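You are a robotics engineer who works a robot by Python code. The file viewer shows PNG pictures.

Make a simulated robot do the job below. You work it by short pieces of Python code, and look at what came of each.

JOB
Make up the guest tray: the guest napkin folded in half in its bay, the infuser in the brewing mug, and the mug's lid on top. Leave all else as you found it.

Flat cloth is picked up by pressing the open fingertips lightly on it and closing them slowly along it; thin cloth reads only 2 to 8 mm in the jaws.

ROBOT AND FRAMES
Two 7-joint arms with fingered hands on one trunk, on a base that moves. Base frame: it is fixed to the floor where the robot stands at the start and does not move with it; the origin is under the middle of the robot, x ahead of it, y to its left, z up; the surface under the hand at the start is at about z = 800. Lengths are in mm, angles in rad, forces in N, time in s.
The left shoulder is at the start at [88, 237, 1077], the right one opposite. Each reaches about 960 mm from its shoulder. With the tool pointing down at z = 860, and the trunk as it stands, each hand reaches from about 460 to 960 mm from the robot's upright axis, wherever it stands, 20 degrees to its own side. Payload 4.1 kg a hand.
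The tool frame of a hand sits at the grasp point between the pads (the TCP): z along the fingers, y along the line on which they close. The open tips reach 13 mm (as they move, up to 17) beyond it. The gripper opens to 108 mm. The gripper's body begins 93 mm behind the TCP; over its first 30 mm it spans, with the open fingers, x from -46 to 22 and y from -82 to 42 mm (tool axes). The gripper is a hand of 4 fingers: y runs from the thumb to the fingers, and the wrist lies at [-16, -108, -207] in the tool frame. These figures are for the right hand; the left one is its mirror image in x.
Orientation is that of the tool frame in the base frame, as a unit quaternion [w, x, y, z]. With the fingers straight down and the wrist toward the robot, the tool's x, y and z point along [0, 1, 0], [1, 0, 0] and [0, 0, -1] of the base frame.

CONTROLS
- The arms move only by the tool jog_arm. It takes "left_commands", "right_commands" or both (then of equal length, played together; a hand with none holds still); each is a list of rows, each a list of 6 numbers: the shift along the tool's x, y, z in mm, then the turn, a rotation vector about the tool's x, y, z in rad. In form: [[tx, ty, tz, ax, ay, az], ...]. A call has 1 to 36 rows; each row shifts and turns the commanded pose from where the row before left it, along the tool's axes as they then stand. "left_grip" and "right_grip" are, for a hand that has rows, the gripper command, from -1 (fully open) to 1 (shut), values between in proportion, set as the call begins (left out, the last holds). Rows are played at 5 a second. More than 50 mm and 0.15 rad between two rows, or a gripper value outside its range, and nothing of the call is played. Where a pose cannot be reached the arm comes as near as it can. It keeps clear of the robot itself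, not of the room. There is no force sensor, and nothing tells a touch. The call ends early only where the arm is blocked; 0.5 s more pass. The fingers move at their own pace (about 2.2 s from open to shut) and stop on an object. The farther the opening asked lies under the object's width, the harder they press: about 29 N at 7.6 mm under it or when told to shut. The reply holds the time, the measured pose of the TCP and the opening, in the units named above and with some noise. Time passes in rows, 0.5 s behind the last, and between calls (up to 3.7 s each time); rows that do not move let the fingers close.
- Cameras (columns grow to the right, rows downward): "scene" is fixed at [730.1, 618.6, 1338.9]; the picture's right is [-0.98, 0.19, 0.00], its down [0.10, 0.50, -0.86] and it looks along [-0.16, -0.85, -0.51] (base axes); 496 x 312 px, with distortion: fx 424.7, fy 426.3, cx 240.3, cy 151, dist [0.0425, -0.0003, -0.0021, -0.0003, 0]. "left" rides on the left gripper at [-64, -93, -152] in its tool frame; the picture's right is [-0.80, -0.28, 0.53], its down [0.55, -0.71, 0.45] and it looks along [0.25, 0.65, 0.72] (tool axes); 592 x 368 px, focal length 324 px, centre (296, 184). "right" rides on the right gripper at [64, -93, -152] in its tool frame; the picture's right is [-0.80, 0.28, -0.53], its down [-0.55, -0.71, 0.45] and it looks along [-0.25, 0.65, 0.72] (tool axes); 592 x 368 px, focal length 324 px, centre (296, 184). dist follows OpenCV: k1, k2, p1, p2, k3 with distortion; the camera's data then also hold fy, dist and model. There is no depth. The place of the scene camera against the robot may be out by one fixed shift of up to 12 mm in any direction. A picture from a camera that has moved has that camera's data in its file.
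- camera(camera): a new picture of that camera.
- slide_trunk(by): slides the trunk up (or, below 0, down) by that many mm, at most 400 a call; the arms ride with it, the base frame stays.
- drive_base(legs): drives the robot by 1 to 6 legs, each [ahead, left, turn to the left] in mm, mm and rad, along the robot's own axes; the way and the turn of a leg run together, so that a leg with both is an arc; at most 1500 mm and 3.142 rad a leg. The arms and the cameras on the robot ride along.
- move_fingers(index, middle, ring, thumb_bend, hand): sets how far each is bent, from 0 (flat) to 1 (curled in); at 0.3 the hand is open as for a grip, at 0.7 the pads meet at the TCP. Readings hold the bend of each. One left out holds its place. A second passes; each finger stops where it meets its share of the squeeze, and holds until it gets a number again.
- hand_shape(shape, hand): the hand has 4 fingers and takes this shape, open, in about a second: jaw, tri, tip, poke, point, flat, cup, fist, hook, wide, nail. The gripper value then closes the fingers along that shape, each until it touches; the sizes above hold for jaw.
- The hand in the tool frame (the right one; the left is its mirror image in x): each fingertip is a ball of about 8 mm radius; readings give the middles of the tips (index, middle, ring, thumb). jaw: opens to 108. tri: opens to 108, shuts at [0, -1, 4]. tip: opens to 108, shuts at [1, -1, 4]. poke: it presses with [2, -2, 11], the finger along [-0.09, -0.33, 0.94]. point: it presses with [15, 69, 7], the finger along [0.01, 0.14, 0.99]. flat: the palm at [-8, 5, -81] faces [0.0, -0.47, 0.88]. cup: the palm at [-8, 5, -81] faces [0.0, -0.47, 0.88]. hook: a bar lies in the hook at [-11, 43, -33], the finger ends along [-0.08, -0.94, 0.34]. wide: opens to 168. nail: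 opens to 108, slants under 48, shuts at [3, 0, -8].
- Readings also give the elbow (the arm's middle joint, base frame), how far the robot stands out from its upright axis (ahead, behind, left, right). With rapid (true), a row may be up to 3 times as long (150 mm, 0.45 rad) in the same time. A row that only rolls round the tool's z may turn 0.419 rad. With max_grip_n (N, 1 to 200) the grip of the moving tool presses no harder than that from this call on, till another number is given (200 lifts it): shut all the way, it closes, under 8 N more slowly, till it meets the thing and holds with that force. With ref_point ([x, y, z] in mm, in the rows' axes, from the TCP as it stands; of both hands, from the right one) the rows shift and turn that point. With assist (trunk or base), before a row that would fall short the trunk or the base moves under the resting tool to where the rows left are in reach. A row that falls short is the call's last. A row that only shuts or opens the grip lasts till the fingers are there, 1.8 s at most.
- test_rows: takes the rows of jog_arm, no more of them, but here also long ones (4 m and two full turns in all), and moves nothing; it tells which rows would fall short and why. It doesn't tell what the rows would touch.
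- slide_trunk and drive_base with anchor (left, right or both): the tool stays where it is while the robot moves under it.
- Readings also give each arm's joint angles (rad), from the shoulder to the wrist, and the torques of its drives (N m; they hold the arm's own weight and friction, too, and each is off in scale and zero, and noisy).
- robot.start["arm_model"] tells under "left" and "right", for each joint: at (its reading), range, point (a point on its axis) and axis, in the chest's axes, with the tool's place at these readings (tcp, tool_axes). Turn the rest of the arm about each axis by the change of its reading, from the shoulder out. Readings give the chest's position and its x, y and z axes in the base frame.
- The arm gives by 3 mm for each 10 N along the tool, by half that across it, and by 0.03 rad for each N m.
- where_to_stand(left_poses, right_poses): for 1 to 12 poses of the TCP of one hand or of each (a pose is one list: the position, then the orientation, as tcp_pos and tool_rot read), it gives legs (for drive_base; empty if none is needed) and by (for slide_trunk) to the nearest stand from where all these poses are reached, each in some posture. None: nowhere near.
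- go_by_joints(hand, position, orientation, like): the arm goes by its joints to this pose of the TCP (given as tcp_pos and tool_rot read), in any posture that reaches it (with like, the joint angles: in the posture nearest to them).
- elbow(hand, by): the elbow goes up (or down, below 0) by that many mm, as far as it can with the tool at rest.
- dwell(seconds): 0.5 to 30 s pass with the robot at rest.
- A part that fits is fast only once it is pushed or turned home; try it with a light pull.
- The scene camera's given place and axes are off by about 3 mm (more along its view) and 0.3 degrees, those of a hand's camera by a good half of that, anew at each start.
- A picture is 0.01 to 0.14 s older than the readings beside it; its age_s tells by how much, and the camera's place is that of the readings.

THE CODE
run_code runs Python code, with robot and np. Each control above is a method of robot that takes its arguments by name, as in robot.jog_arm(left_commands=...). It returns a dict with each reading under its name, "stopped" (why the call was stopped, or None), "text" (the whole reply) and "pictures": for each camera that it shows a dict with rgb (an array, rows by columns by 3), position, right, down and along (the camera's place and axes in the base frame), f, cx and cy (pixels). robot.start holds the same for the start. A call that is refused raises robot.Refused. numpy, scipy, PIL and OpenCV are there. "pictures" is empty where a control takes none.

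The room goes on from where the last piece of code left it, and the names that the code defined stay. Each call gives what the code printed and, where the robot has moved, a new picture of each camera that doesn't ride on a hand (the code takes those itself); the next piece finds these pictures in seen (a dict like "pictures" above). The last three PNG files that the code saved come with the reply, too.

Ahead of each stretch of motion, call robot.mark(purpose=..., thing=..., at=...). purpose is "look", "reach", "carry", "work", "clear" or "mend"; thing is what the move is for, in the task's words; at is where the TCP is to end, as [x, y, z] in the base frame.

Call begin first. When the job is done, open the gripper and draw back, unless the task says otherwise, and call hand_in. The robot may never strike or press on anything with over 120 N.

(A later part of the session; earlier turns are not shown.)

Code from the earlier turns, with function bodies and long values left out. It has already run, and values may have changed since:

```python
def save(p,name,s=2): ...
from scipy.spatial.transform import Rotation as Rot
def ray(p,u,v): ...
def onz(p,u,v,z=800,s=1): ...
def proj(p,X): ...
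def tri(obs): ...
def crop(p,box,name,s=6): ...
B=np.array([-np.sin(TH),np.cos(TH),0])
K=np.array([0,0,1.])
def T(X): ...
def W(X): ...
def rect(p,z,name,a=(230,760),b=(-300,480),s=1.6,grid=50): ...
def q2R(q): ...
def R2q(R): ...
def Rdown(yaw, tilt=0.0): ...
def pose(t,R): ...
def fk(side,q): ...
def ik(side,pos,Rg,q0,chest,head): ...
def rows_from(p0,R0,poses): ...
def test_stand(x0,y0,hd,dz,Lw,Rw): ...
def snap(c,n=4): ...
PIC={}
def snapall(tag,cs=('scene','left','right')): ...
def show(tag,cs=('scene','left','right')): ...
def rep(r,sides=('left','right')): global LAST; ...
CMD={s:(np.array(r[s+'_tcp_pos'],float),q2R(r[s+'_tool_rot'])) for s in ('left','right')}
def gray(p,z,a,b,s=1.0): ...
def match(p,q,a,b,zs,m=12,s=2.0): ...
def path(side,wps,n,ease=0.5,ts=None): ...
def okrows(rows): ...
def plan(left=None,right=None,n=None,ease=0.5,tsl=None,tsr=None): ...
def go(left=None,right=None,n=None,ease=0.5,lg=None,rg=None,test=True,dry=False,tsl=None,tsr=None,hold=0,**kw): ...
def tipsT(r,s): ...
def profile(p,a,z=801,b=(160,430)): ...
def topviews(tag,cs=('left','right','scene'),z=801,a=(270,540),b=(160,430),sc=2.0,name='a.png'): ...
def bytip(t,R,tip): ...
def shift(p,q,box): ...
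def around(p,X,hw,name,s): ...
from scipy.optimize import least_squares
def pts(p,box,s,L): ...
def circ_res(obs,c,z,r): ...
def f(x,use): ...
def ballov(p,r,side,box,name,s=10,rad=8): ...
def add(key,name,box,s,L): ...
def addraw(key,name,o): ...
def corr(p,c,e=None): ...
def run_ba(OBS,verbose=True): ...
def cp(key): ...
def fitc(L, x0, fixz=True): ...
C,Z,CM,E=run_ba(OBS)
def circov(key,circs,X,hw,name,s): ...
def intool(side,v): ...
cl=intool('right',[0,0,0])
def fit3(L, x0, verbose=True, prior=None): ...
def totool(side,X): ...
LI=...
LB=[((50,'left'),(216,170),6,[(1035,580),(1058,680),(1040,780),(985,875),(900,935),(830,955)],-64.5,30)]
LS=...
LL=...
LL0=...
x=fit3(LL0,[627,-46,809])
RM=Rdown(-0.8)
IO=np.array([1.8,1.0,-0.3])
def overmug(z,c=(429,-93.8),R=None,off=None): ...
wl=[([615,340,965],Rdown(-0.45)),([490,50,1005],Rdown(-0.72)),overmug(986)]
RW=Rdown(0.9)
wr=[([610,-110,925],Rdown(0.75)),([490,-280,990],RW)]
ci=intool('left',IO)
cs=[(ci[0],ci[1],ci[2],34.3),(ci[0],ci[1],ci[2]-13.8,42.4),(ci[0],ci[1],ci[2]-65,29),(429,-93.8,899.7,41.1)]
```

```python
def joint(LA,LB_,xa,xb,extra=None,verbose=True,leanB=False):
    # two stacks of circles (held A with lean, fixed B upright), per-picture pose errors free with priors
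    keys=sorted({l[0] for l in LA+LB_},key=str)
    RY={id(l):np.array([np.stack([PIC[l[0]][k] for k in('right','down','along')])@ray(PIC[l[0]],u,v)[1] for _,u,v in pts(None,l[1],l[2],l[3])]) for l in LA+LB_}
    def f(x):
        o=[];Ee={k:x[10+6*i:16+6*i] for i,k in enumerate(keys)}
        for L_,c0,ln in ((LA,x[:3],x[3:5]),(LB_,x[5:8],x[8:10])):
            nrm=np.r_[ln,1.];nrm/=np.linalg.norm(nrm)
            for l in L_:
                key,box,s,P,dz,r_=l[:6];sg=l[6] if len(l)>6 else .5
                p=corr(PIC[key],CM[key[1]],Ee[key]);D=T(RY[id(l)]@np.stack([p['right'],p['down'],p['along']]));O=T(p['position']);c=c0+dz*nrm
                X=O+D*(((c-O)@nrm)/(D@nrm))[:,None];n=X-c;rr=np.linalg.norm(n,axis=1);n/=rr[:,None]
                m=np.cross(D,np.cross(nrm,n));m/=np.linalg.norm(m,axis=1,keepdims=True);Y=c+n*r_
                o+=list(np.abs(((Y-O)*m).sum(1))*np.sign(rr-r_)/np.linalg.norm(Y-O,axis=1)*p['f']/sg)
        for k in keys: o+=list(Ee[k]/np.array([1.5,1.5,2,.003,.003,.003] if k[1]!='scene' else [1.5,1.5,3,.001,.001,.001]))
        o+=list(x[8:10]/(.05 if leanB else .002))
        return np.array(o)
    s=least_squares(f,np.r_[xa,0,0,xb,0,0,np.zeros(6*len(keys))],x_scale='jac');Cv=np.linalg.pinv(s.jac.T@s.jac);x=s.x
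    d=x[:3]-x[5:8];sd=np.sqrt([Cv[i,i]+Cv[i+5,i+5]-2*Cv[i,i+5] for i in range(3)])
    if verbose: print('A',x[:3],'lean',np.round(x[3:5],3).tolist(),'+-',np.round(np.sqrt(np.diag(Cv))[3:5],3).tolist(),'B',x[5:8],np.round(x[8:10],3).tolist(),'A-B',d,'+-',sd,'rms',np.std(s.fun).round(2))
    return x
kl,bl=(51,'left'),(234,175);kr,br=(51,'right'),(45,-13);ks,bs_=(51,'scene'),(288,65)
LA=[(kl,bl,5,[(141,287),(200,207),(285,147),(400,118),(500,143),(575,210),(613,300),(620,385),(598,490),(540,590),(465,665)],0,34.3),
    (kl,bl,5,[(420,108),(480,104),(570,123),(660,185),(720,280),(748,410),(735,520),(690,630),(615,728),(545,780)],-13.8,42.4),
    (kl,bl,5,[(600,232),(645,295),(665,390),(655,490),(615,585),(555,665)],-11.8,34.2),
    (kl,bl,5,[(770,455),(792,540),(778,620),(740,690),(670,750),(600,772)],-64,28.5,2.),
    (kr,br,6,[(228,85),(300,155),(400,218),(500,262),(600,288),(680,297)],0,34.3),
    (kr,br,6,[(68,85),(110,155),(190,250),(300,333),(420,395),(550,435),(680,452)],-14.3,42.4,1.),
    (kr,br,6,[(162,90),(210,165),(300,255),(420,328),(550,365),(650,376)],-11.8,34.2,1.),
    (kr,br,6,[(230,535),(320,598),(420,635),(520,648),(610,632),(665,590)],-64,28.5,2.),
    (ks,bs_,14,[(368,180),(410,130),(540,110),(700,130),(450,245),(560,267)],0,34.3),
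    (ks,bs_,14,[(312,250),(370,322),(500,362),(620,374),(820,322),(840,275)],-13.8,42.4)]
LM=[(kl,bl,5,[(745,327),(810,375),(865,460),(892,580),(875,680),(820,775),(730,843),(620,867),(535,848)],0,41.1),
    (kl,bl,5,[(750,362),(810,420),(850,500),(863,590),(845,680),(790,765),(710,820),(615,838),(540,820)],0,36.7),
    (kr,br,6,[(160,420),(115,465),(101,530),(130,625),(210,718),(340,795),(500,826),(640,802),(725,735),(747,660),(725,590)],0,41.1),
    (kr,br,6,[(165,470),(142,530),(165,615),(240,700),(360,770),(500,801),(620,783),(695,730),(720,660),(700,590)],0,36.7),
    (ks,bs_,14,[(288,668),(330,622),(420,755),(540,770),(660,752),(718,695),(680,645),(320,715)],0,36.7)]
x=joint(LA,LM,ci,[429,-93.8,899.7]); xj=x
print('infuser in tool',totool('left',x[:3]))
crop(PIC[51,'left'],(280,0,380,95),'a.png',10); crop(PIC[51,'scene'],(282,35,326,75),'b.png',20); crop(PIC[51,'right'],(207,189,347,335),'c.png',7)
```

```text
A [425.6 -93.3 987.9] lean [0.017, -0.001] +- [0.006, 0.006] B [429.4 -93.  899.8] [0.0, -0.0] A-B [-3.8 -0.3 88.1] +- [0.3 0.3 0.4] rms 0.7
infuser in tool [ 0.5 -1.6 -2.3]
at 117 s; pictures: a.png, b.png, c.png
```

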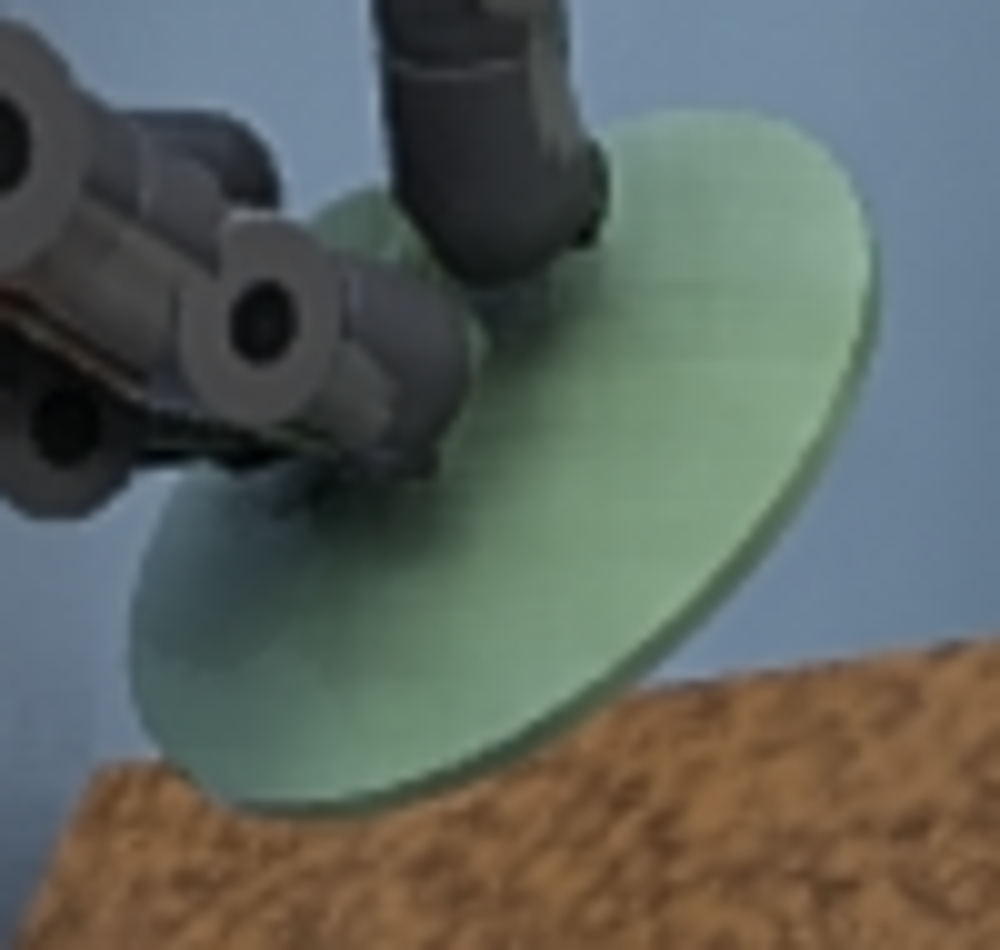

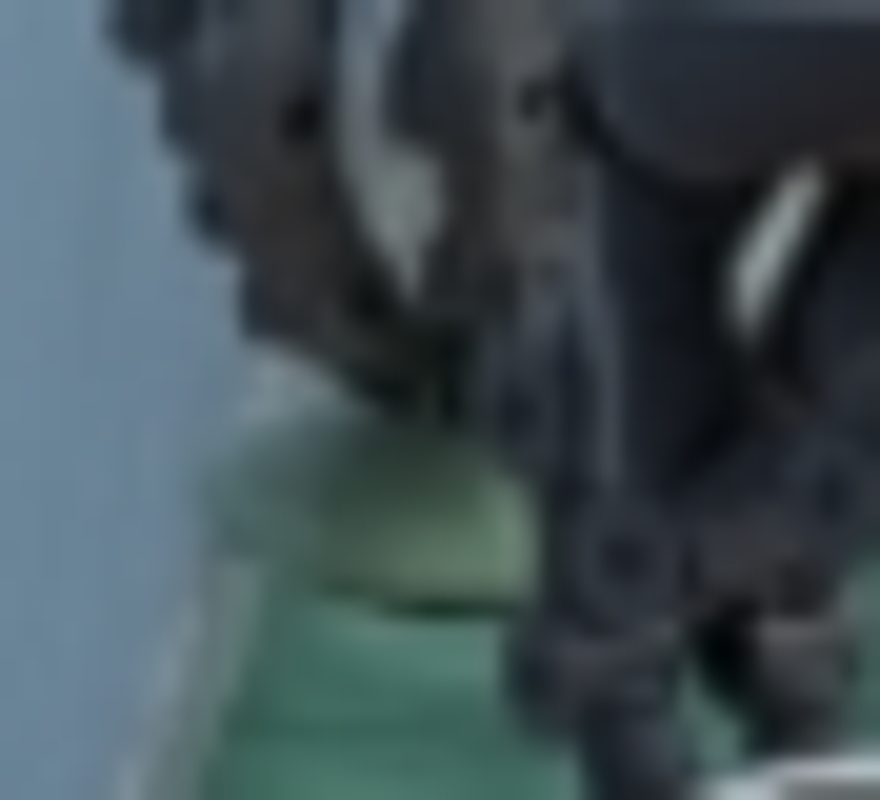

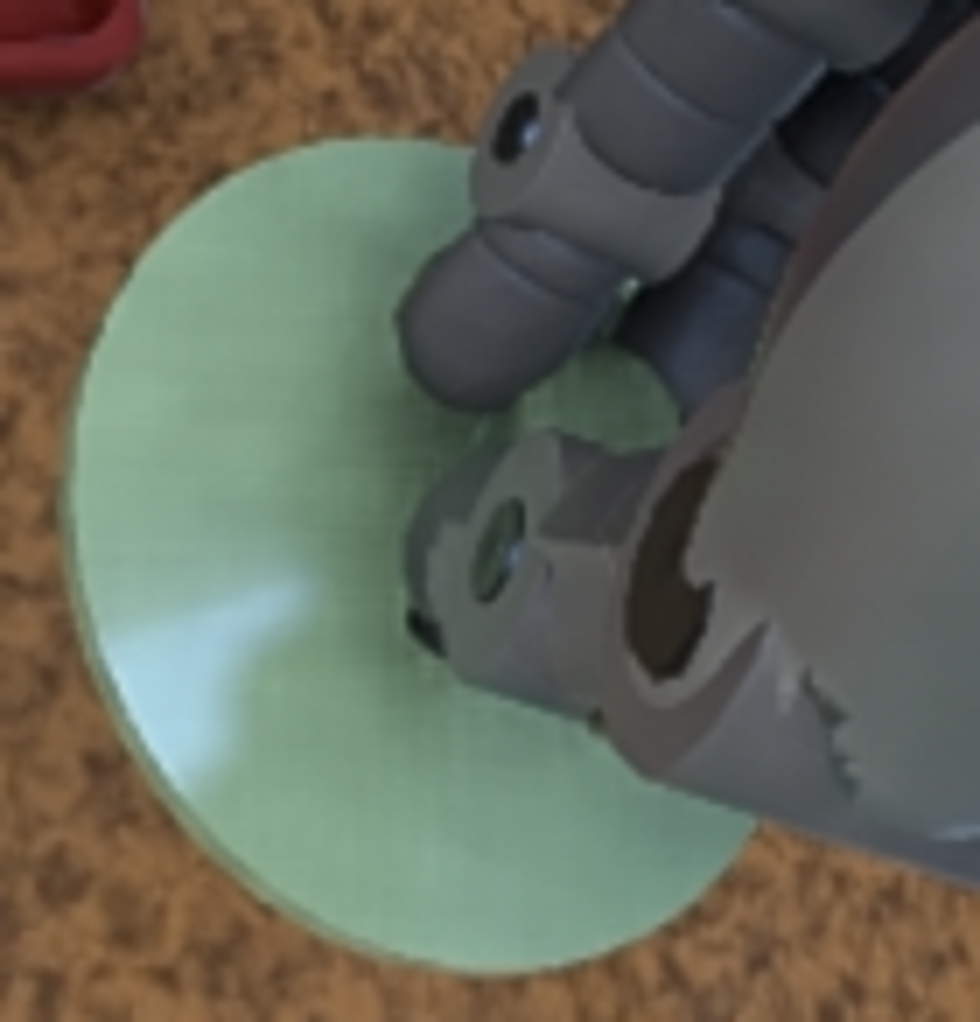

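```python
p0=T(CMD['left'][0]); RM2=Rot.from_rotvec(B*-0.015).as_matrix()@RM
wl=[(p0+[3.8,0.3,-18],RM2),(p0+[3.8,0.3,-73.3],RM2)]
robot.mark(purpose='carry',thing='infuser',at=W(wl[-1][0]).tolist())
r=go(left=wl,n=9,ease=.9)
snapall(52)
cs=[(429.4,-93,914.8,34.3),(429.4,-93,901,42.4)]
print(circov((52,'left'),cs,[429,-94,900],100,'a.png',5))
print(circov((52,'right'),cs,[429,-94,890],78,'b.png',6))
print(circov((52,'scene'),cs,[429,-94,890],36,'c.png',14))
```

```text
rows 9
t 119.3 stopped None base [-86.2, -101.1, -0.001] chest [-82.7, -102.5, 1068.5]
left T [430.2 -94.4 914. ] err [-0.6 -0.4  1.6] roterr [-0.0, 0.001, 0.001] w 62.3 bend [0.47, 0.45, 1.0, 0.48]
   tips [[-10.6, 37.9, 4.0], [9.2, 42.4, 3.8], [27.3, -5.0, -70.7], [4.5, -39.6, 2.9]] q [1.473, 0.518, -1.23, 2.234, 1.059, -1.168, 0.894] tau [19.93, 7.82, 9.48, -0.65, -1.05, 0.0, -0.02] elb [ 282.2  325.1 1078.7]
(218, 161, 418, 361)
(40, 15, 196, 171)
(286, 80, 358, 152)
at 119 s; pictures: scene, a.png, b.png, c.png
```

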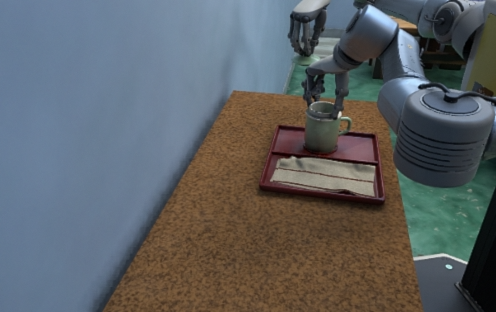

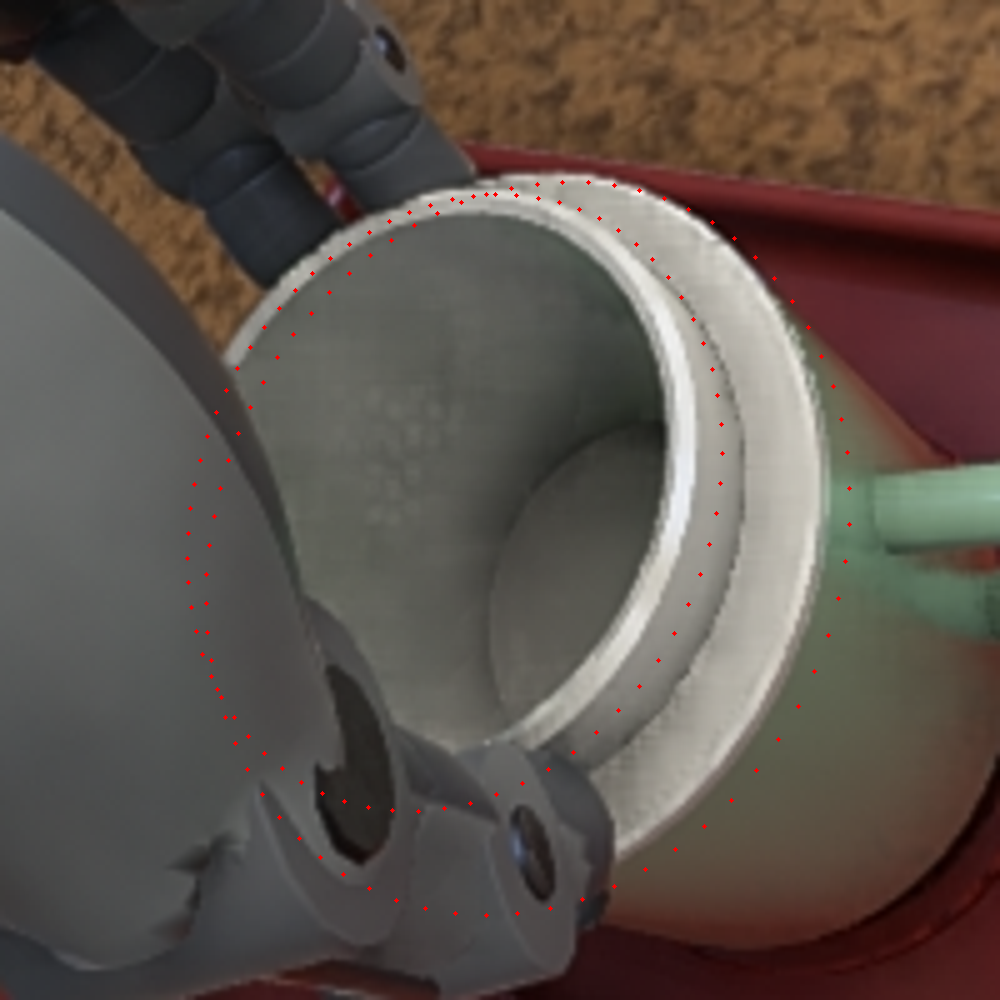

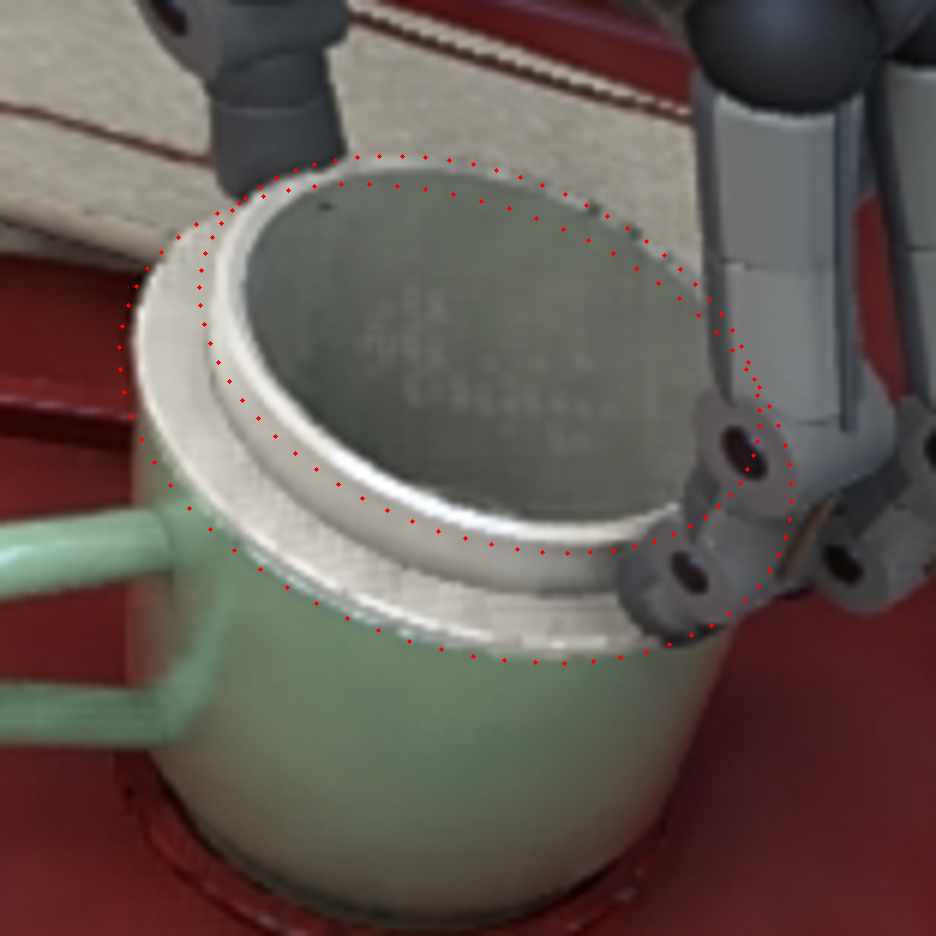

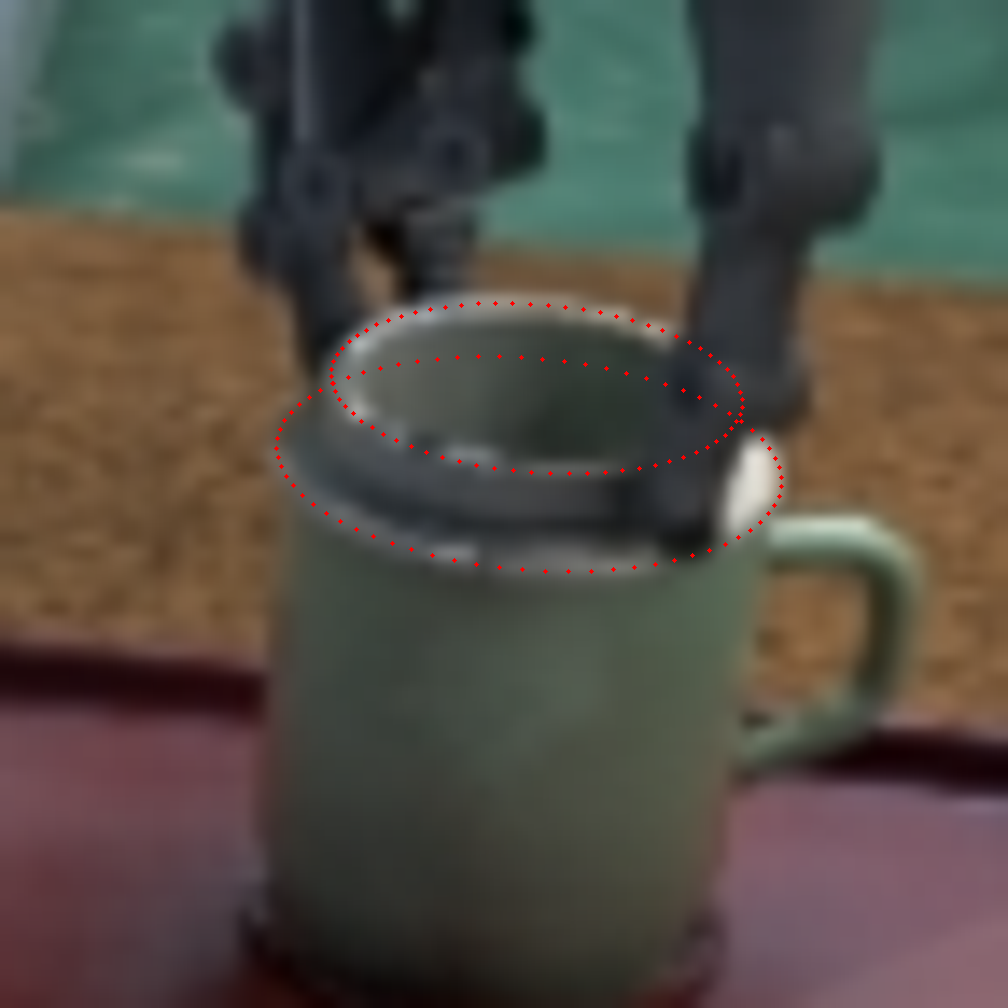

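```python
LL=[((51,'right'),(207,189),7,[(460,146),(370,136),(270,160),(175,225),(105,330),(73,470),(88,600),(140,735),(235,862),(360,945),(490,974),(610,952),(700,895),(755,825)],0,38.2),
    ((51,'left'),(280,0),10,[(620,122),(710,108),(810,135),(865,220),(858,320),(800,450),(690,590),(560,705),(430,775),(310,802),(200,785),(135,690),(135,590),(180,490)],0,38.2)]
cl=intool('right',[-2.3,1.4,24.1]); print(cl)
x=fit3(LL[:1],cl); print(totool('right',x[:3])); x=fit3(LL[1:],cl); x=fit3(LL,cl); print(totool('right',x[:3]))
LO=np.array([-1.7,1.0,24.5])
RL2=Rdown(0.75)
p0=T(CMD['left'][0])
wl=[(p0+[0,0,30],RM2),(p0+[12,70,72],Rdown(-0.95)),([480,140,990],Rdown(-1.4))]
wr=[([480,-262,990],RW),overmug(938,(429.6,-93),RL2,LO)]
go(left=wl,right=wr+[overmug(912,(429.6,-93),RL2,LO)],dry=True)
```

```text
[ 494.  -279.4  965.6]
c [ 493.9 -278.7  965.9] lean [0.036, 0.023] sd [0.357, 0.134, 0.51, 0.014, 0.009] rms 0.28
[-1.8  1.9 23.8]
c [ 493.4 -282.8  968.3] lean [0.047, 0.042] sd [0.963, 1.161, 0.917, 0.008, 0.008] rms 0.42
c [ 491.5 -279.5  970.2] lean [0.072, 0.033] sd [0.133, 0.085, 0.17, 0.005, 0.005] rms 1.74
[-0.5 -0.3 19.5]
TEST 8 every row is in reach
left fingertips at the last pose, as now bent (base frame): [[478.0, -91.0, 986.0], [496.0, -100.0, 986.0], [524.0, -58.0, 1061.0], [509.0, -20.0, 987.0]]
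right fingertips at the last pose, as now bent (base frame): [[362.0, -240.0, 934.0], [375.0, -255.0, 934.0], [372.0, -274.0, 937.0], [348.0, -253.0, 934.0]]
at 119 s; pictures: scene
```

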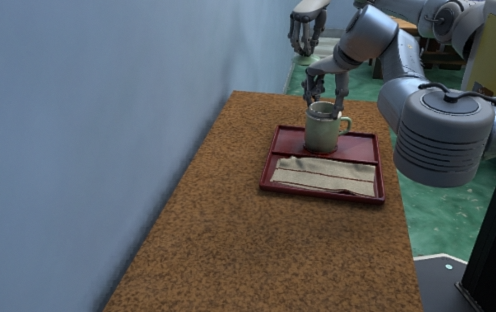

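```python
nt=q2R(LAST['right_tool_rot']).T@W(np.array([0.045,0.035,1.])); nt/=np.linalg.norm(nt)
def level(R,nt):
    n=R@nt; ax=np.cross(n,K); return Rot.from_rotvec(ax/np.linalg.norm(ax)*np.arcsin(np.linalg.norm(ax))).as_matrix()@R
RL2=level(Rdown(0.75),nt)
p0=T(CMD['left'][0])
r=go(left=[(p0+[0,0,-1.5],RM2)],n=1)
robot.mark(purpose='clear',thing='infuser',at=W([480,140,990]).tolist())
r=robot.jog_arm(left_commands=[[0.]*6],left_grip=-0.75); rep(r,('left',))
snapall(53,('right',)); crop(PIC[53,'right'],(30,0,230,180),'a.png',5)
```

```text
rows 1
t 120.0 stopped None base [-86.2, -101.1, -0.001] chest [-83.0, -102.4, 1068.6]
left T [430.1 -94.6 913.7] err [-0.7 -0.6  2.8] roterr [-0.003, -0.002, -0.001] w 62.7 bend [0.47, 0.45, 1.0, 0.48]
   tips [[-9.1, 38.0, 4.0], [9.2, 42.4, 3.8], [27.3, -5.0, -70.7], [4.5, -39.6, 2.9]] q [1.471, 0.518, -1.232, 2.234, 1.058, -1.166, 0.892] tau [19.4, 7.28, 7.48, -0.92, -0.58, -0.33, -0.15] elb [ 278.6  325.6 1078. ]
t 121.7 stopped None base [-86.1, -101.1, -0.001] chest [-82.3, -102.7, 1068.4]
left T [432.1 -94.1 911.7] err [ 1.3 -0.   0.8] roterr [-0.001, 0.005, -0.001] w 96.6 bend [0.35, 0.35, 0.95, 0.34]
   tips [[-9.3, 54.2, 4.7], [9.4, 55.2, 4.2], [27.6, -7.2, -60.1], [7.2, -55.8, 2.6]] q [1.471, 0.517, -1.236, 2.232, 1.058, -1.169, 0.894] tau [21.38, 7.45, 10.4, -0.63, -1.4, 0.31, -0.03] elb [ 280.7  329.6 1074.7]
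at 122 s; pictures: scene, a.png
```

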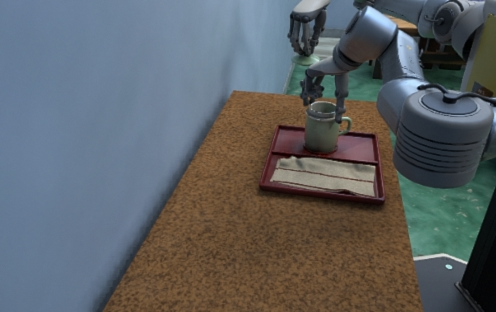

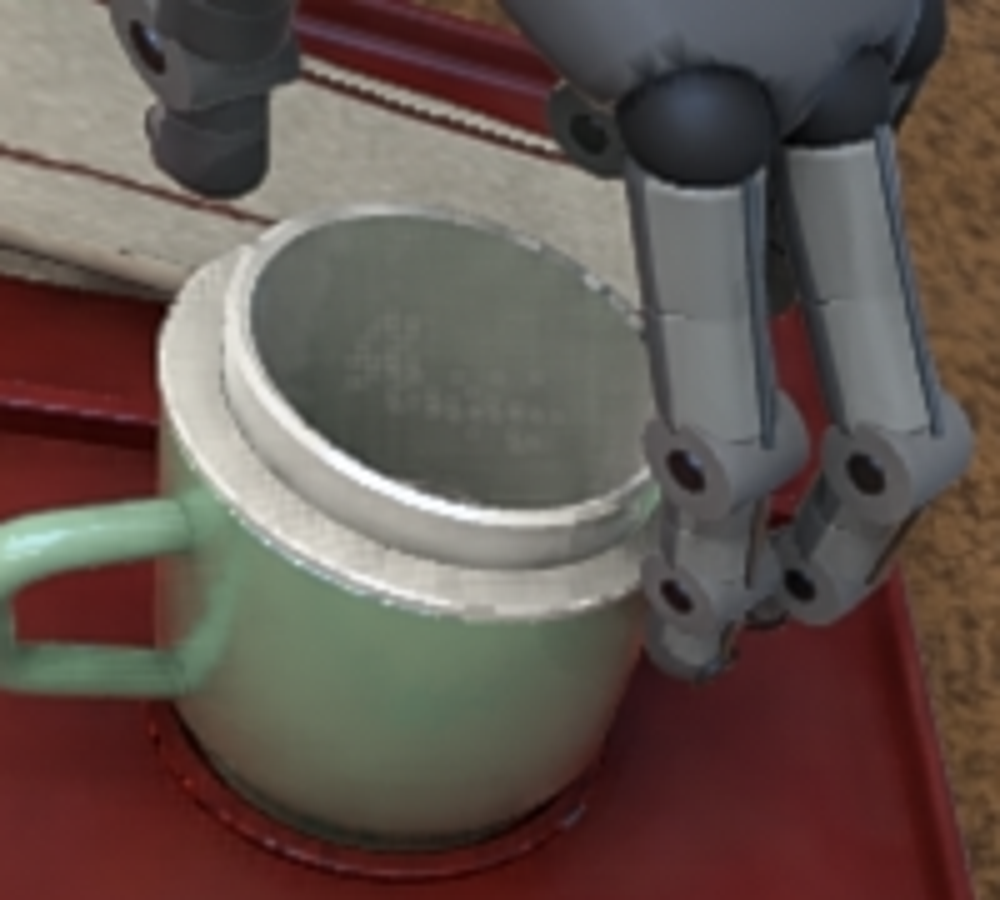

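```python
p0=T(CMD['left'][0])
wl=[(p0+[0,0,32],RM2),(p0+[12,75,72],Rdown(-0.97)),([480,140,990],Rdown(-1.4))]
wr=[([482,-258,990],RW),overmug(939,(430,-93),RL2,LO)]
robot.mark(purpose='carry',thing="mug's lid",at=W(wr[-1][0]).tolist())
r=go(left=wl,right=wr,n=14,ease=.7,tsl=[.2,.5,1.],tsr=[.3,1.])
snapall(54); show(54)
```

```text
rows 14
t 125.0 stopped None base [-86.2, -101.1, -0.001] chest [-81.3, -100.5, 1068.0]
left T [480.9 139.4 990.6] err [ 0.9 -0.6  0.6] roterr [-0.007, -0.004, -0.001] w 94.8 bend [0.35, 0.35, 0.95, 0.35]
   tips [[-9.3, 54.2, 4.7], [9.4, 55.2, 4.2], [27.6, -7.2, -60.1], [5.5, -55.0, 2.8]] q [1.415, 0.86, -0.887, 1.799, 2.014, -1.337, -0.538] tau [24.43, 8.68, 10.52, -0.9, -0.55, 0.27, 0.04] elb [ 194.7  423.5 1108.2]
right T [428.3 -91.7 963.4] err [1.4 1.6 0. ] roterr [-0.0, -0.001, 0.002] w 6.6 bend [0.7, 0.66, 0.71, 0.67]
   tips [[9.5, 6.1, 4.1], [-8.8, 12.8, 3.7], [-27.3, 4.2, 1.1], [1.1, -12.0, 3.1]] q [1.112, 1.122, -0.524, 2.407, -1.883, 1.642, -2.114] tau [17.22, 8.43, 9.33, -2.34, -0.13, -0.6, 0.03] elb [ 480.4 -476.  1067.9]
at 125 s; pictures: scene, scene.png, left.png, right.png
```

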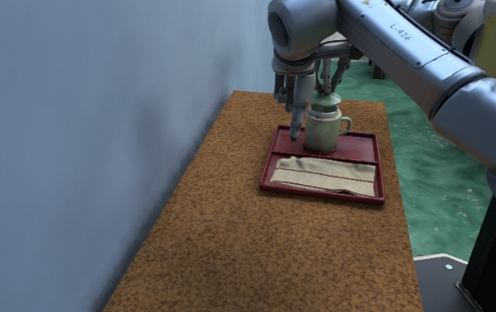

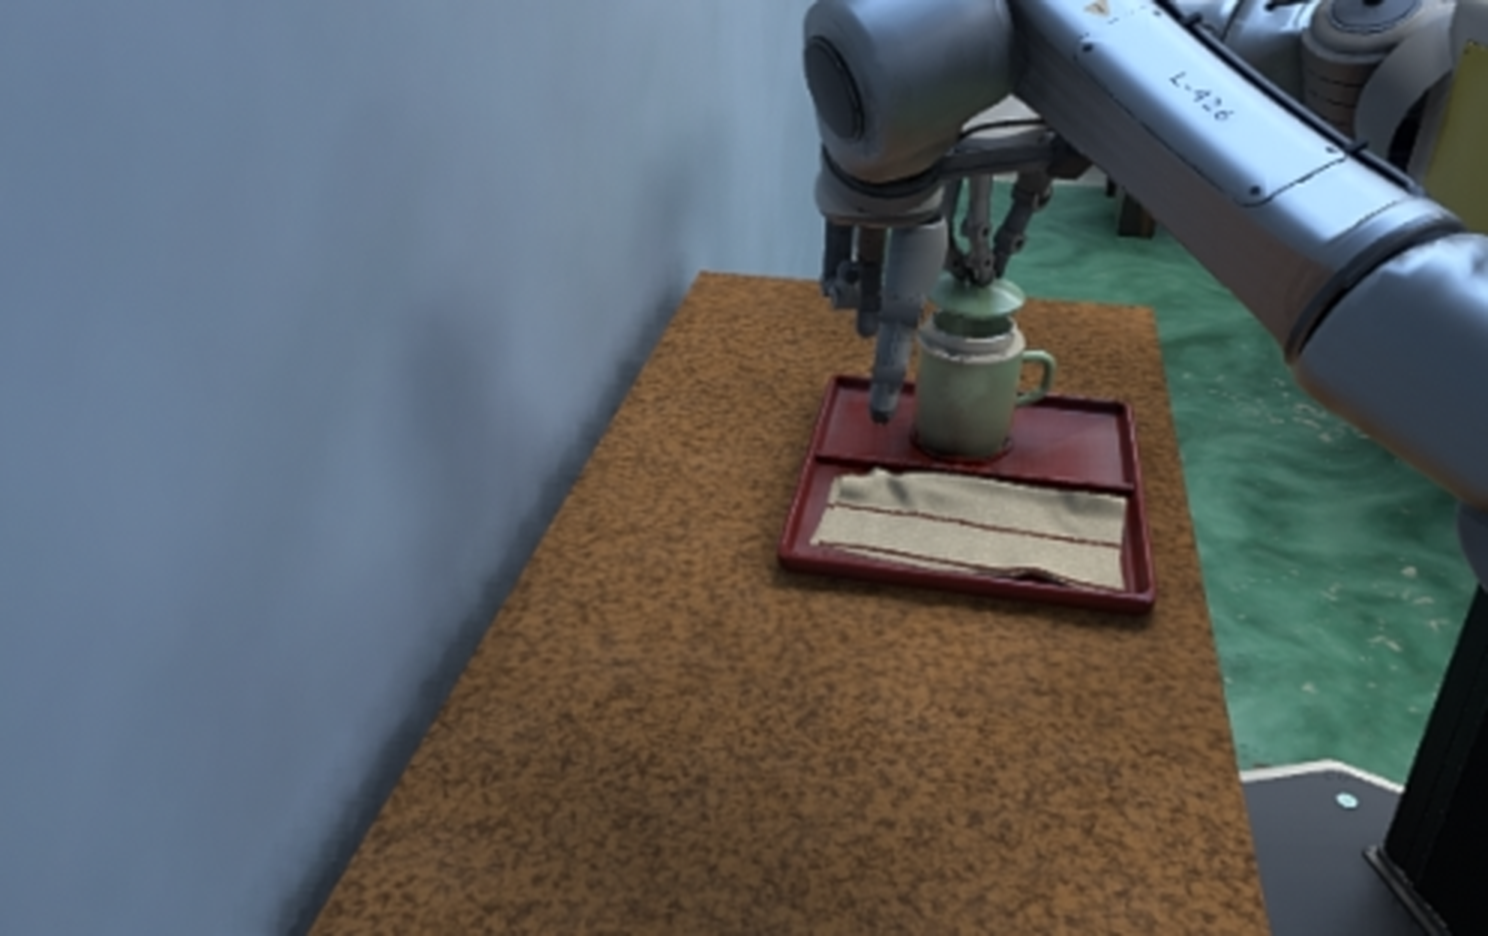

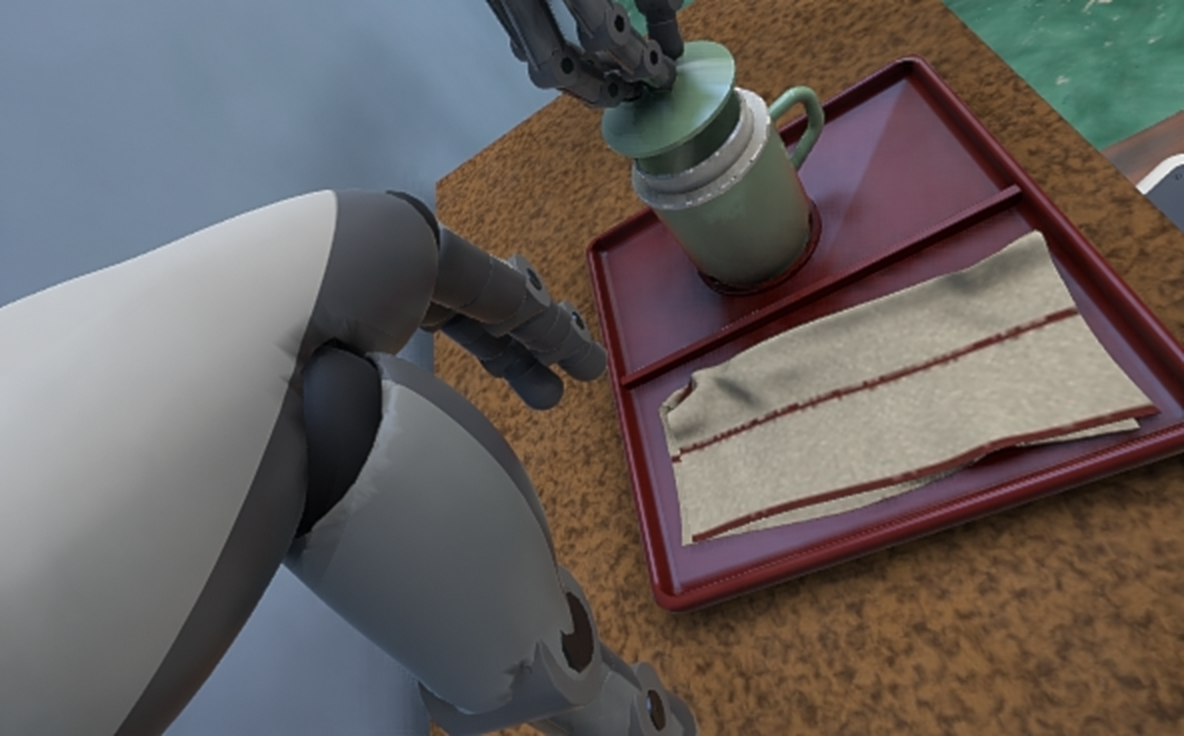

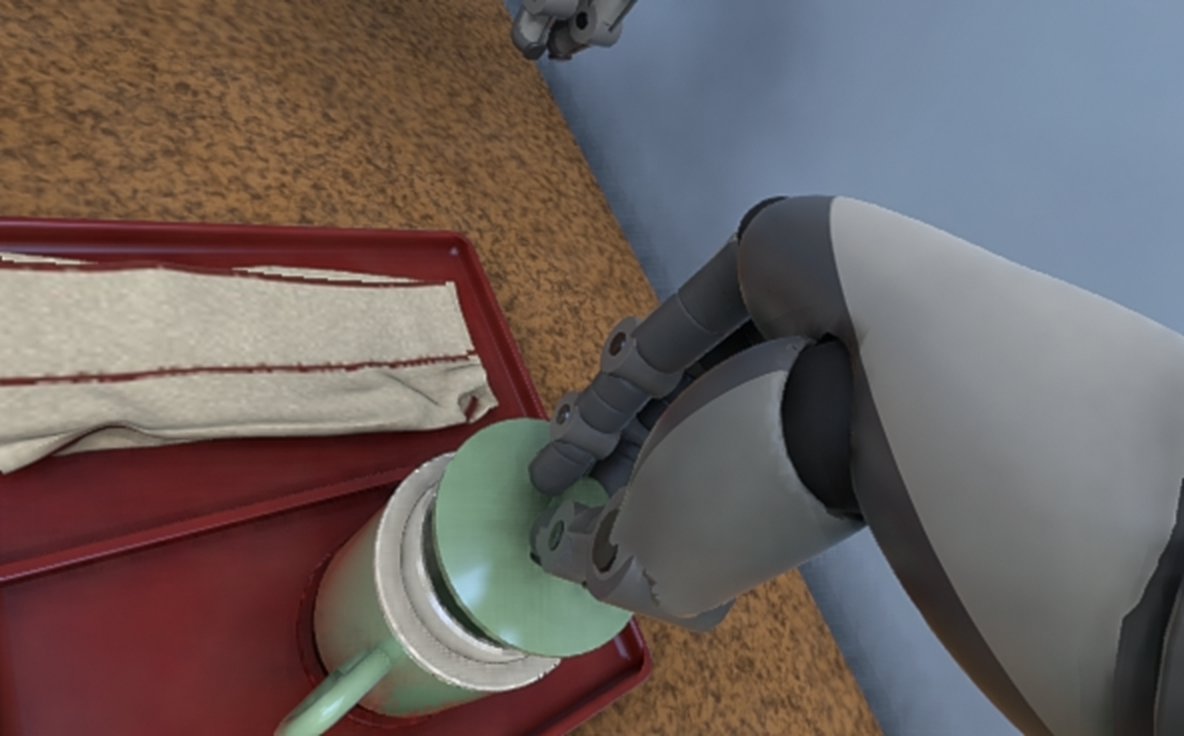

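```python
crop(PIC[54,'left'],(290,10,400,120),'a.png',9); crop(PIC[54,'right'],(175,198,335,358),'b.png',6); crop(PIC[54,'scene'],(298,84,350,132),'c.png',19)
```

```text
at 125 s; pictures: a.png, b.png, c.png
```

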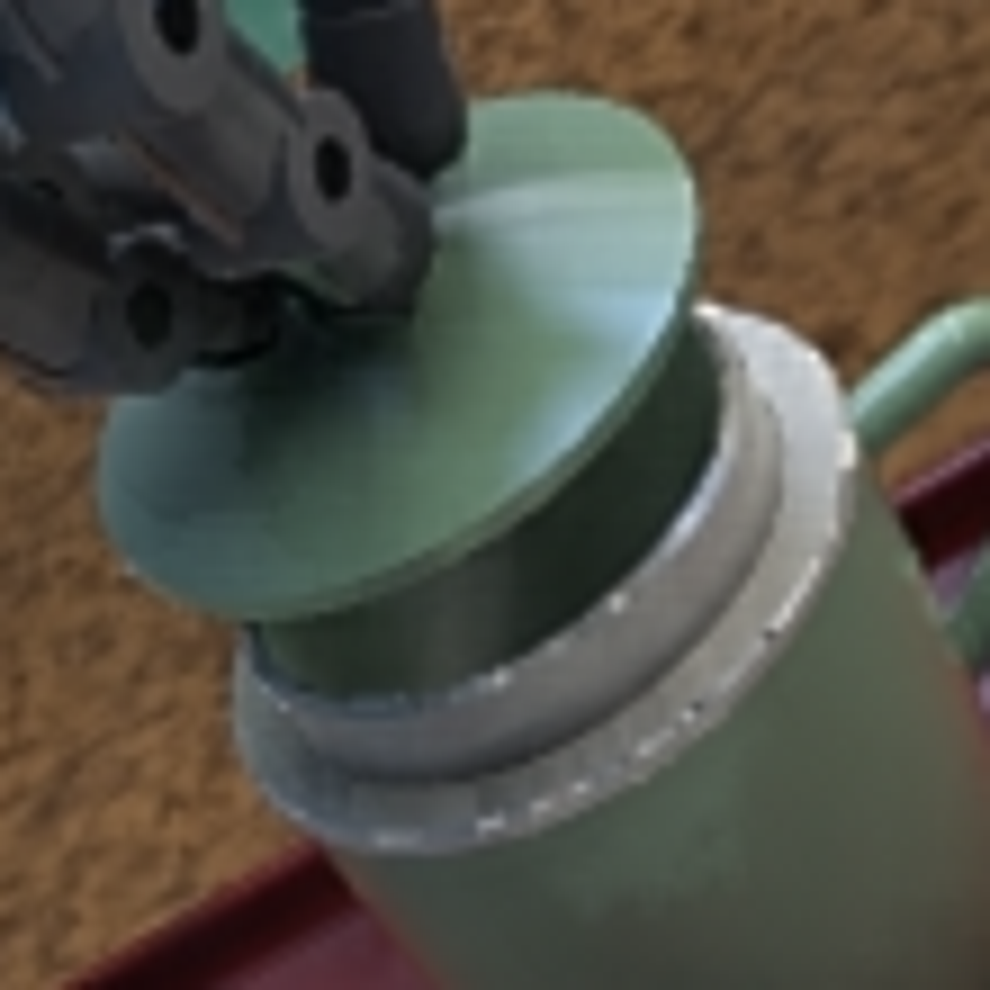

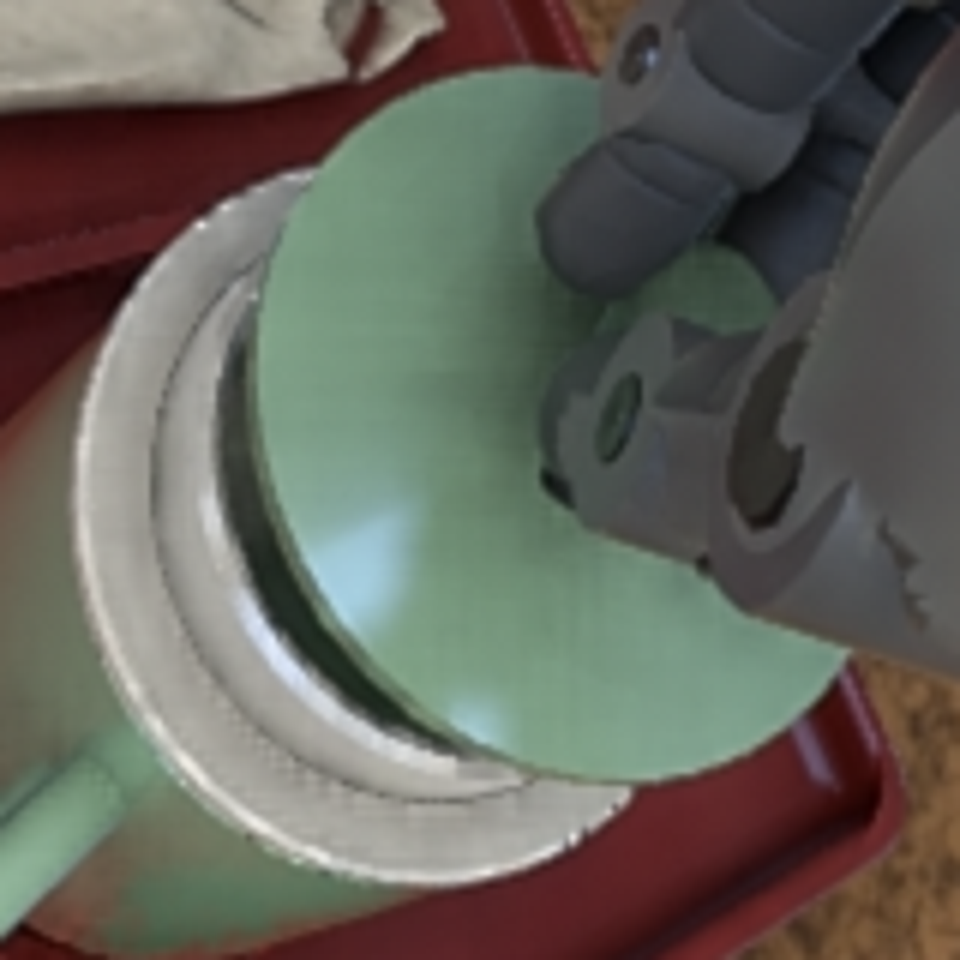

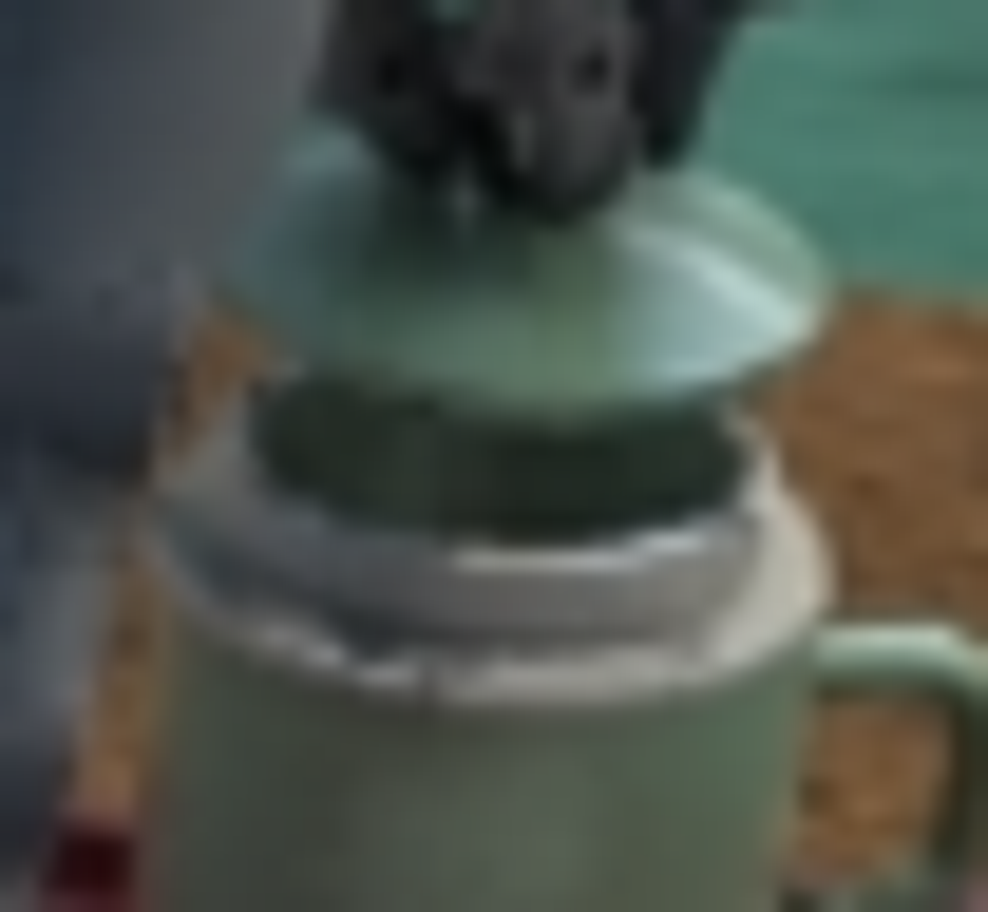

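```python
kl,bl=(54,'left'),(290,10);kr,br=(54,'right'),(175,198);ks,bs_=(54,'scene'),(298,84)
LA=[(kl,bl,9,[(475,100),(550,90),(630,105),(682,160),(696,230),(670,320),(600,415),(500,505),(390,572),(270,610),(180,598),(115,545),(99,480),(115,405)],0,38.2),
    (kr,br,6,[(595,76),(520,67),(430,85),(345,143),(285,230),(259,340),(268,460),(315,580),(390,680),(500,752),(620,780),(720,765),(800,716),(848,655)],0,38.2),
    (ks,bs_,19,[(228,275),(290,345),(420,398),(560,415),(700,395),(795,345),(828,290),(790,220)],0,38.2,.7)]
LB_=[(kl,bl,9,[(715,345),(722,400),(700,470),(640,555),(560,630),(460,682),(370,700),(300,685),(262,645)],0,31.5,.7),
     (kl,bl,9,[(770,405),(782,470),(755,560),(690,650),(590,730),(470,775),(380,780),(310,755)],-11.8,34.2,.7),
     (kl,bl,9,[(730,308),(800,335),(845,400),(852,490),(820,590),(745,695),(630,790),(500,842),(390,853),(290,820),(237,740)],-13.8,42.4),
     (kr,br,6,[(305,168),(220,205),(145,275),(92,380),(74,500),(92,625),(150,745),(240,828),(340,873),(440,886),(550,862),(625,808)],-13.8,42.4),
     (kr,br,6,[(255,260),(190,335),(157,430),(155,530),(190,640),(265,735),(350,785),(440,801),(520,787)],-11.8,34.2),
     (kr,br,6,[(235,345),(217,410),(222,500),(258,595),(320,678),(400,735),(445,750)],0,31.5),
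     (ks,bs_,19,[(165,540),(230,630),(370,688),(530,706),(680,690),(790,640),(835,570)],-13.8,42.4,.7),
     (ks,bs_,19,[(252,440),(300,500),(420,535),(540,545),(660,528),(740,480)],0,31.5,.7)]
cl=intool('right',LO); print(cl)
x=joint(LA,LB_,cl,[429.5,-93,915],leanB=True); x=joint(LA,LB_,cl,[429.5,-93,915]); xl=x
```

```text
[431.5 -91.4 939. ]
A [430.8 -93.7 939.8] lean [-0.013, 0.019] +- [0.008, 0.007] B [429.9 -93.  915.2] [0.003, 0.005] A-B [ 0.9 -0.7 24.6] +- [0.2 0.2 0.4] rms 0.62
A [430.9 -93.6 939.8] lean [-0.013, 0.018] +- [0.008, 0.007] B [430.  -92.9 915.2] [0.0, 0.0] A-B [ 0.9 -0.7 24.6] +- [0.2 0.2 0.4] rms 0.62
at 125 s; pictures: none, as the robot has not moved
```

```python
Rfix=level(np.eye(3),W(np.array([-0.013,0.018,1.]))/np.linalg.norm([-0.013,0.018,1.]))
RL3=Rfix@RL2
c0=T(CMD['right'][0]+RL2@LO)
wr=[overmug(c0[2]-10,(c0[0]-0.9,c0[1]+0.7),RL3,LO),overmug(c0[2]-24.8,(c0[0]-0.9,c0[1]+0.7),RL3,LO)]
robot.mark(purpose='carry',thing="mug's lid",at=W(wr[-1][0]).tolist())
r=go(right=wr,n=6,ease=.8)
snapall(55)
crop(PIC[55,'left'],(290,10,400,120),'a.png',9); crop(PIC[55,'right'],(175,198,335,358),'b.png',6); crop(PIC[55,'scene'],(298,84,350,132),'c.png',19)
```

```text
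rows 6
t 126.7 stopped None base [-86.1, -101.1, -0.001] chest [-81.8, -100.5, 1068.1]
right T [426.6 -91.7 941.3] err [0.3 1.2 2.7] roterr [-0.001, -0.001, 0.0] w 6.6 bend [0.7, 0.66, 0.71, 0.67]
   tips [[9.5, 6.1, 4.1], [-8.8, 12.8, 3.7], [-27.3, 4.2, 1.1], [1.1, -12.0, 3.1]] q [1.045, 1.127, -0.536, 2.428, -1.932, 1.595, -2.11] tau [16.4, 8.09, 7.45, -2.34, 0.09, -0.14, -0.06] elb [ 473.2 -481.2 1054. ]
at 127 s; pictures: scene, a.png, b.png, c.png
```

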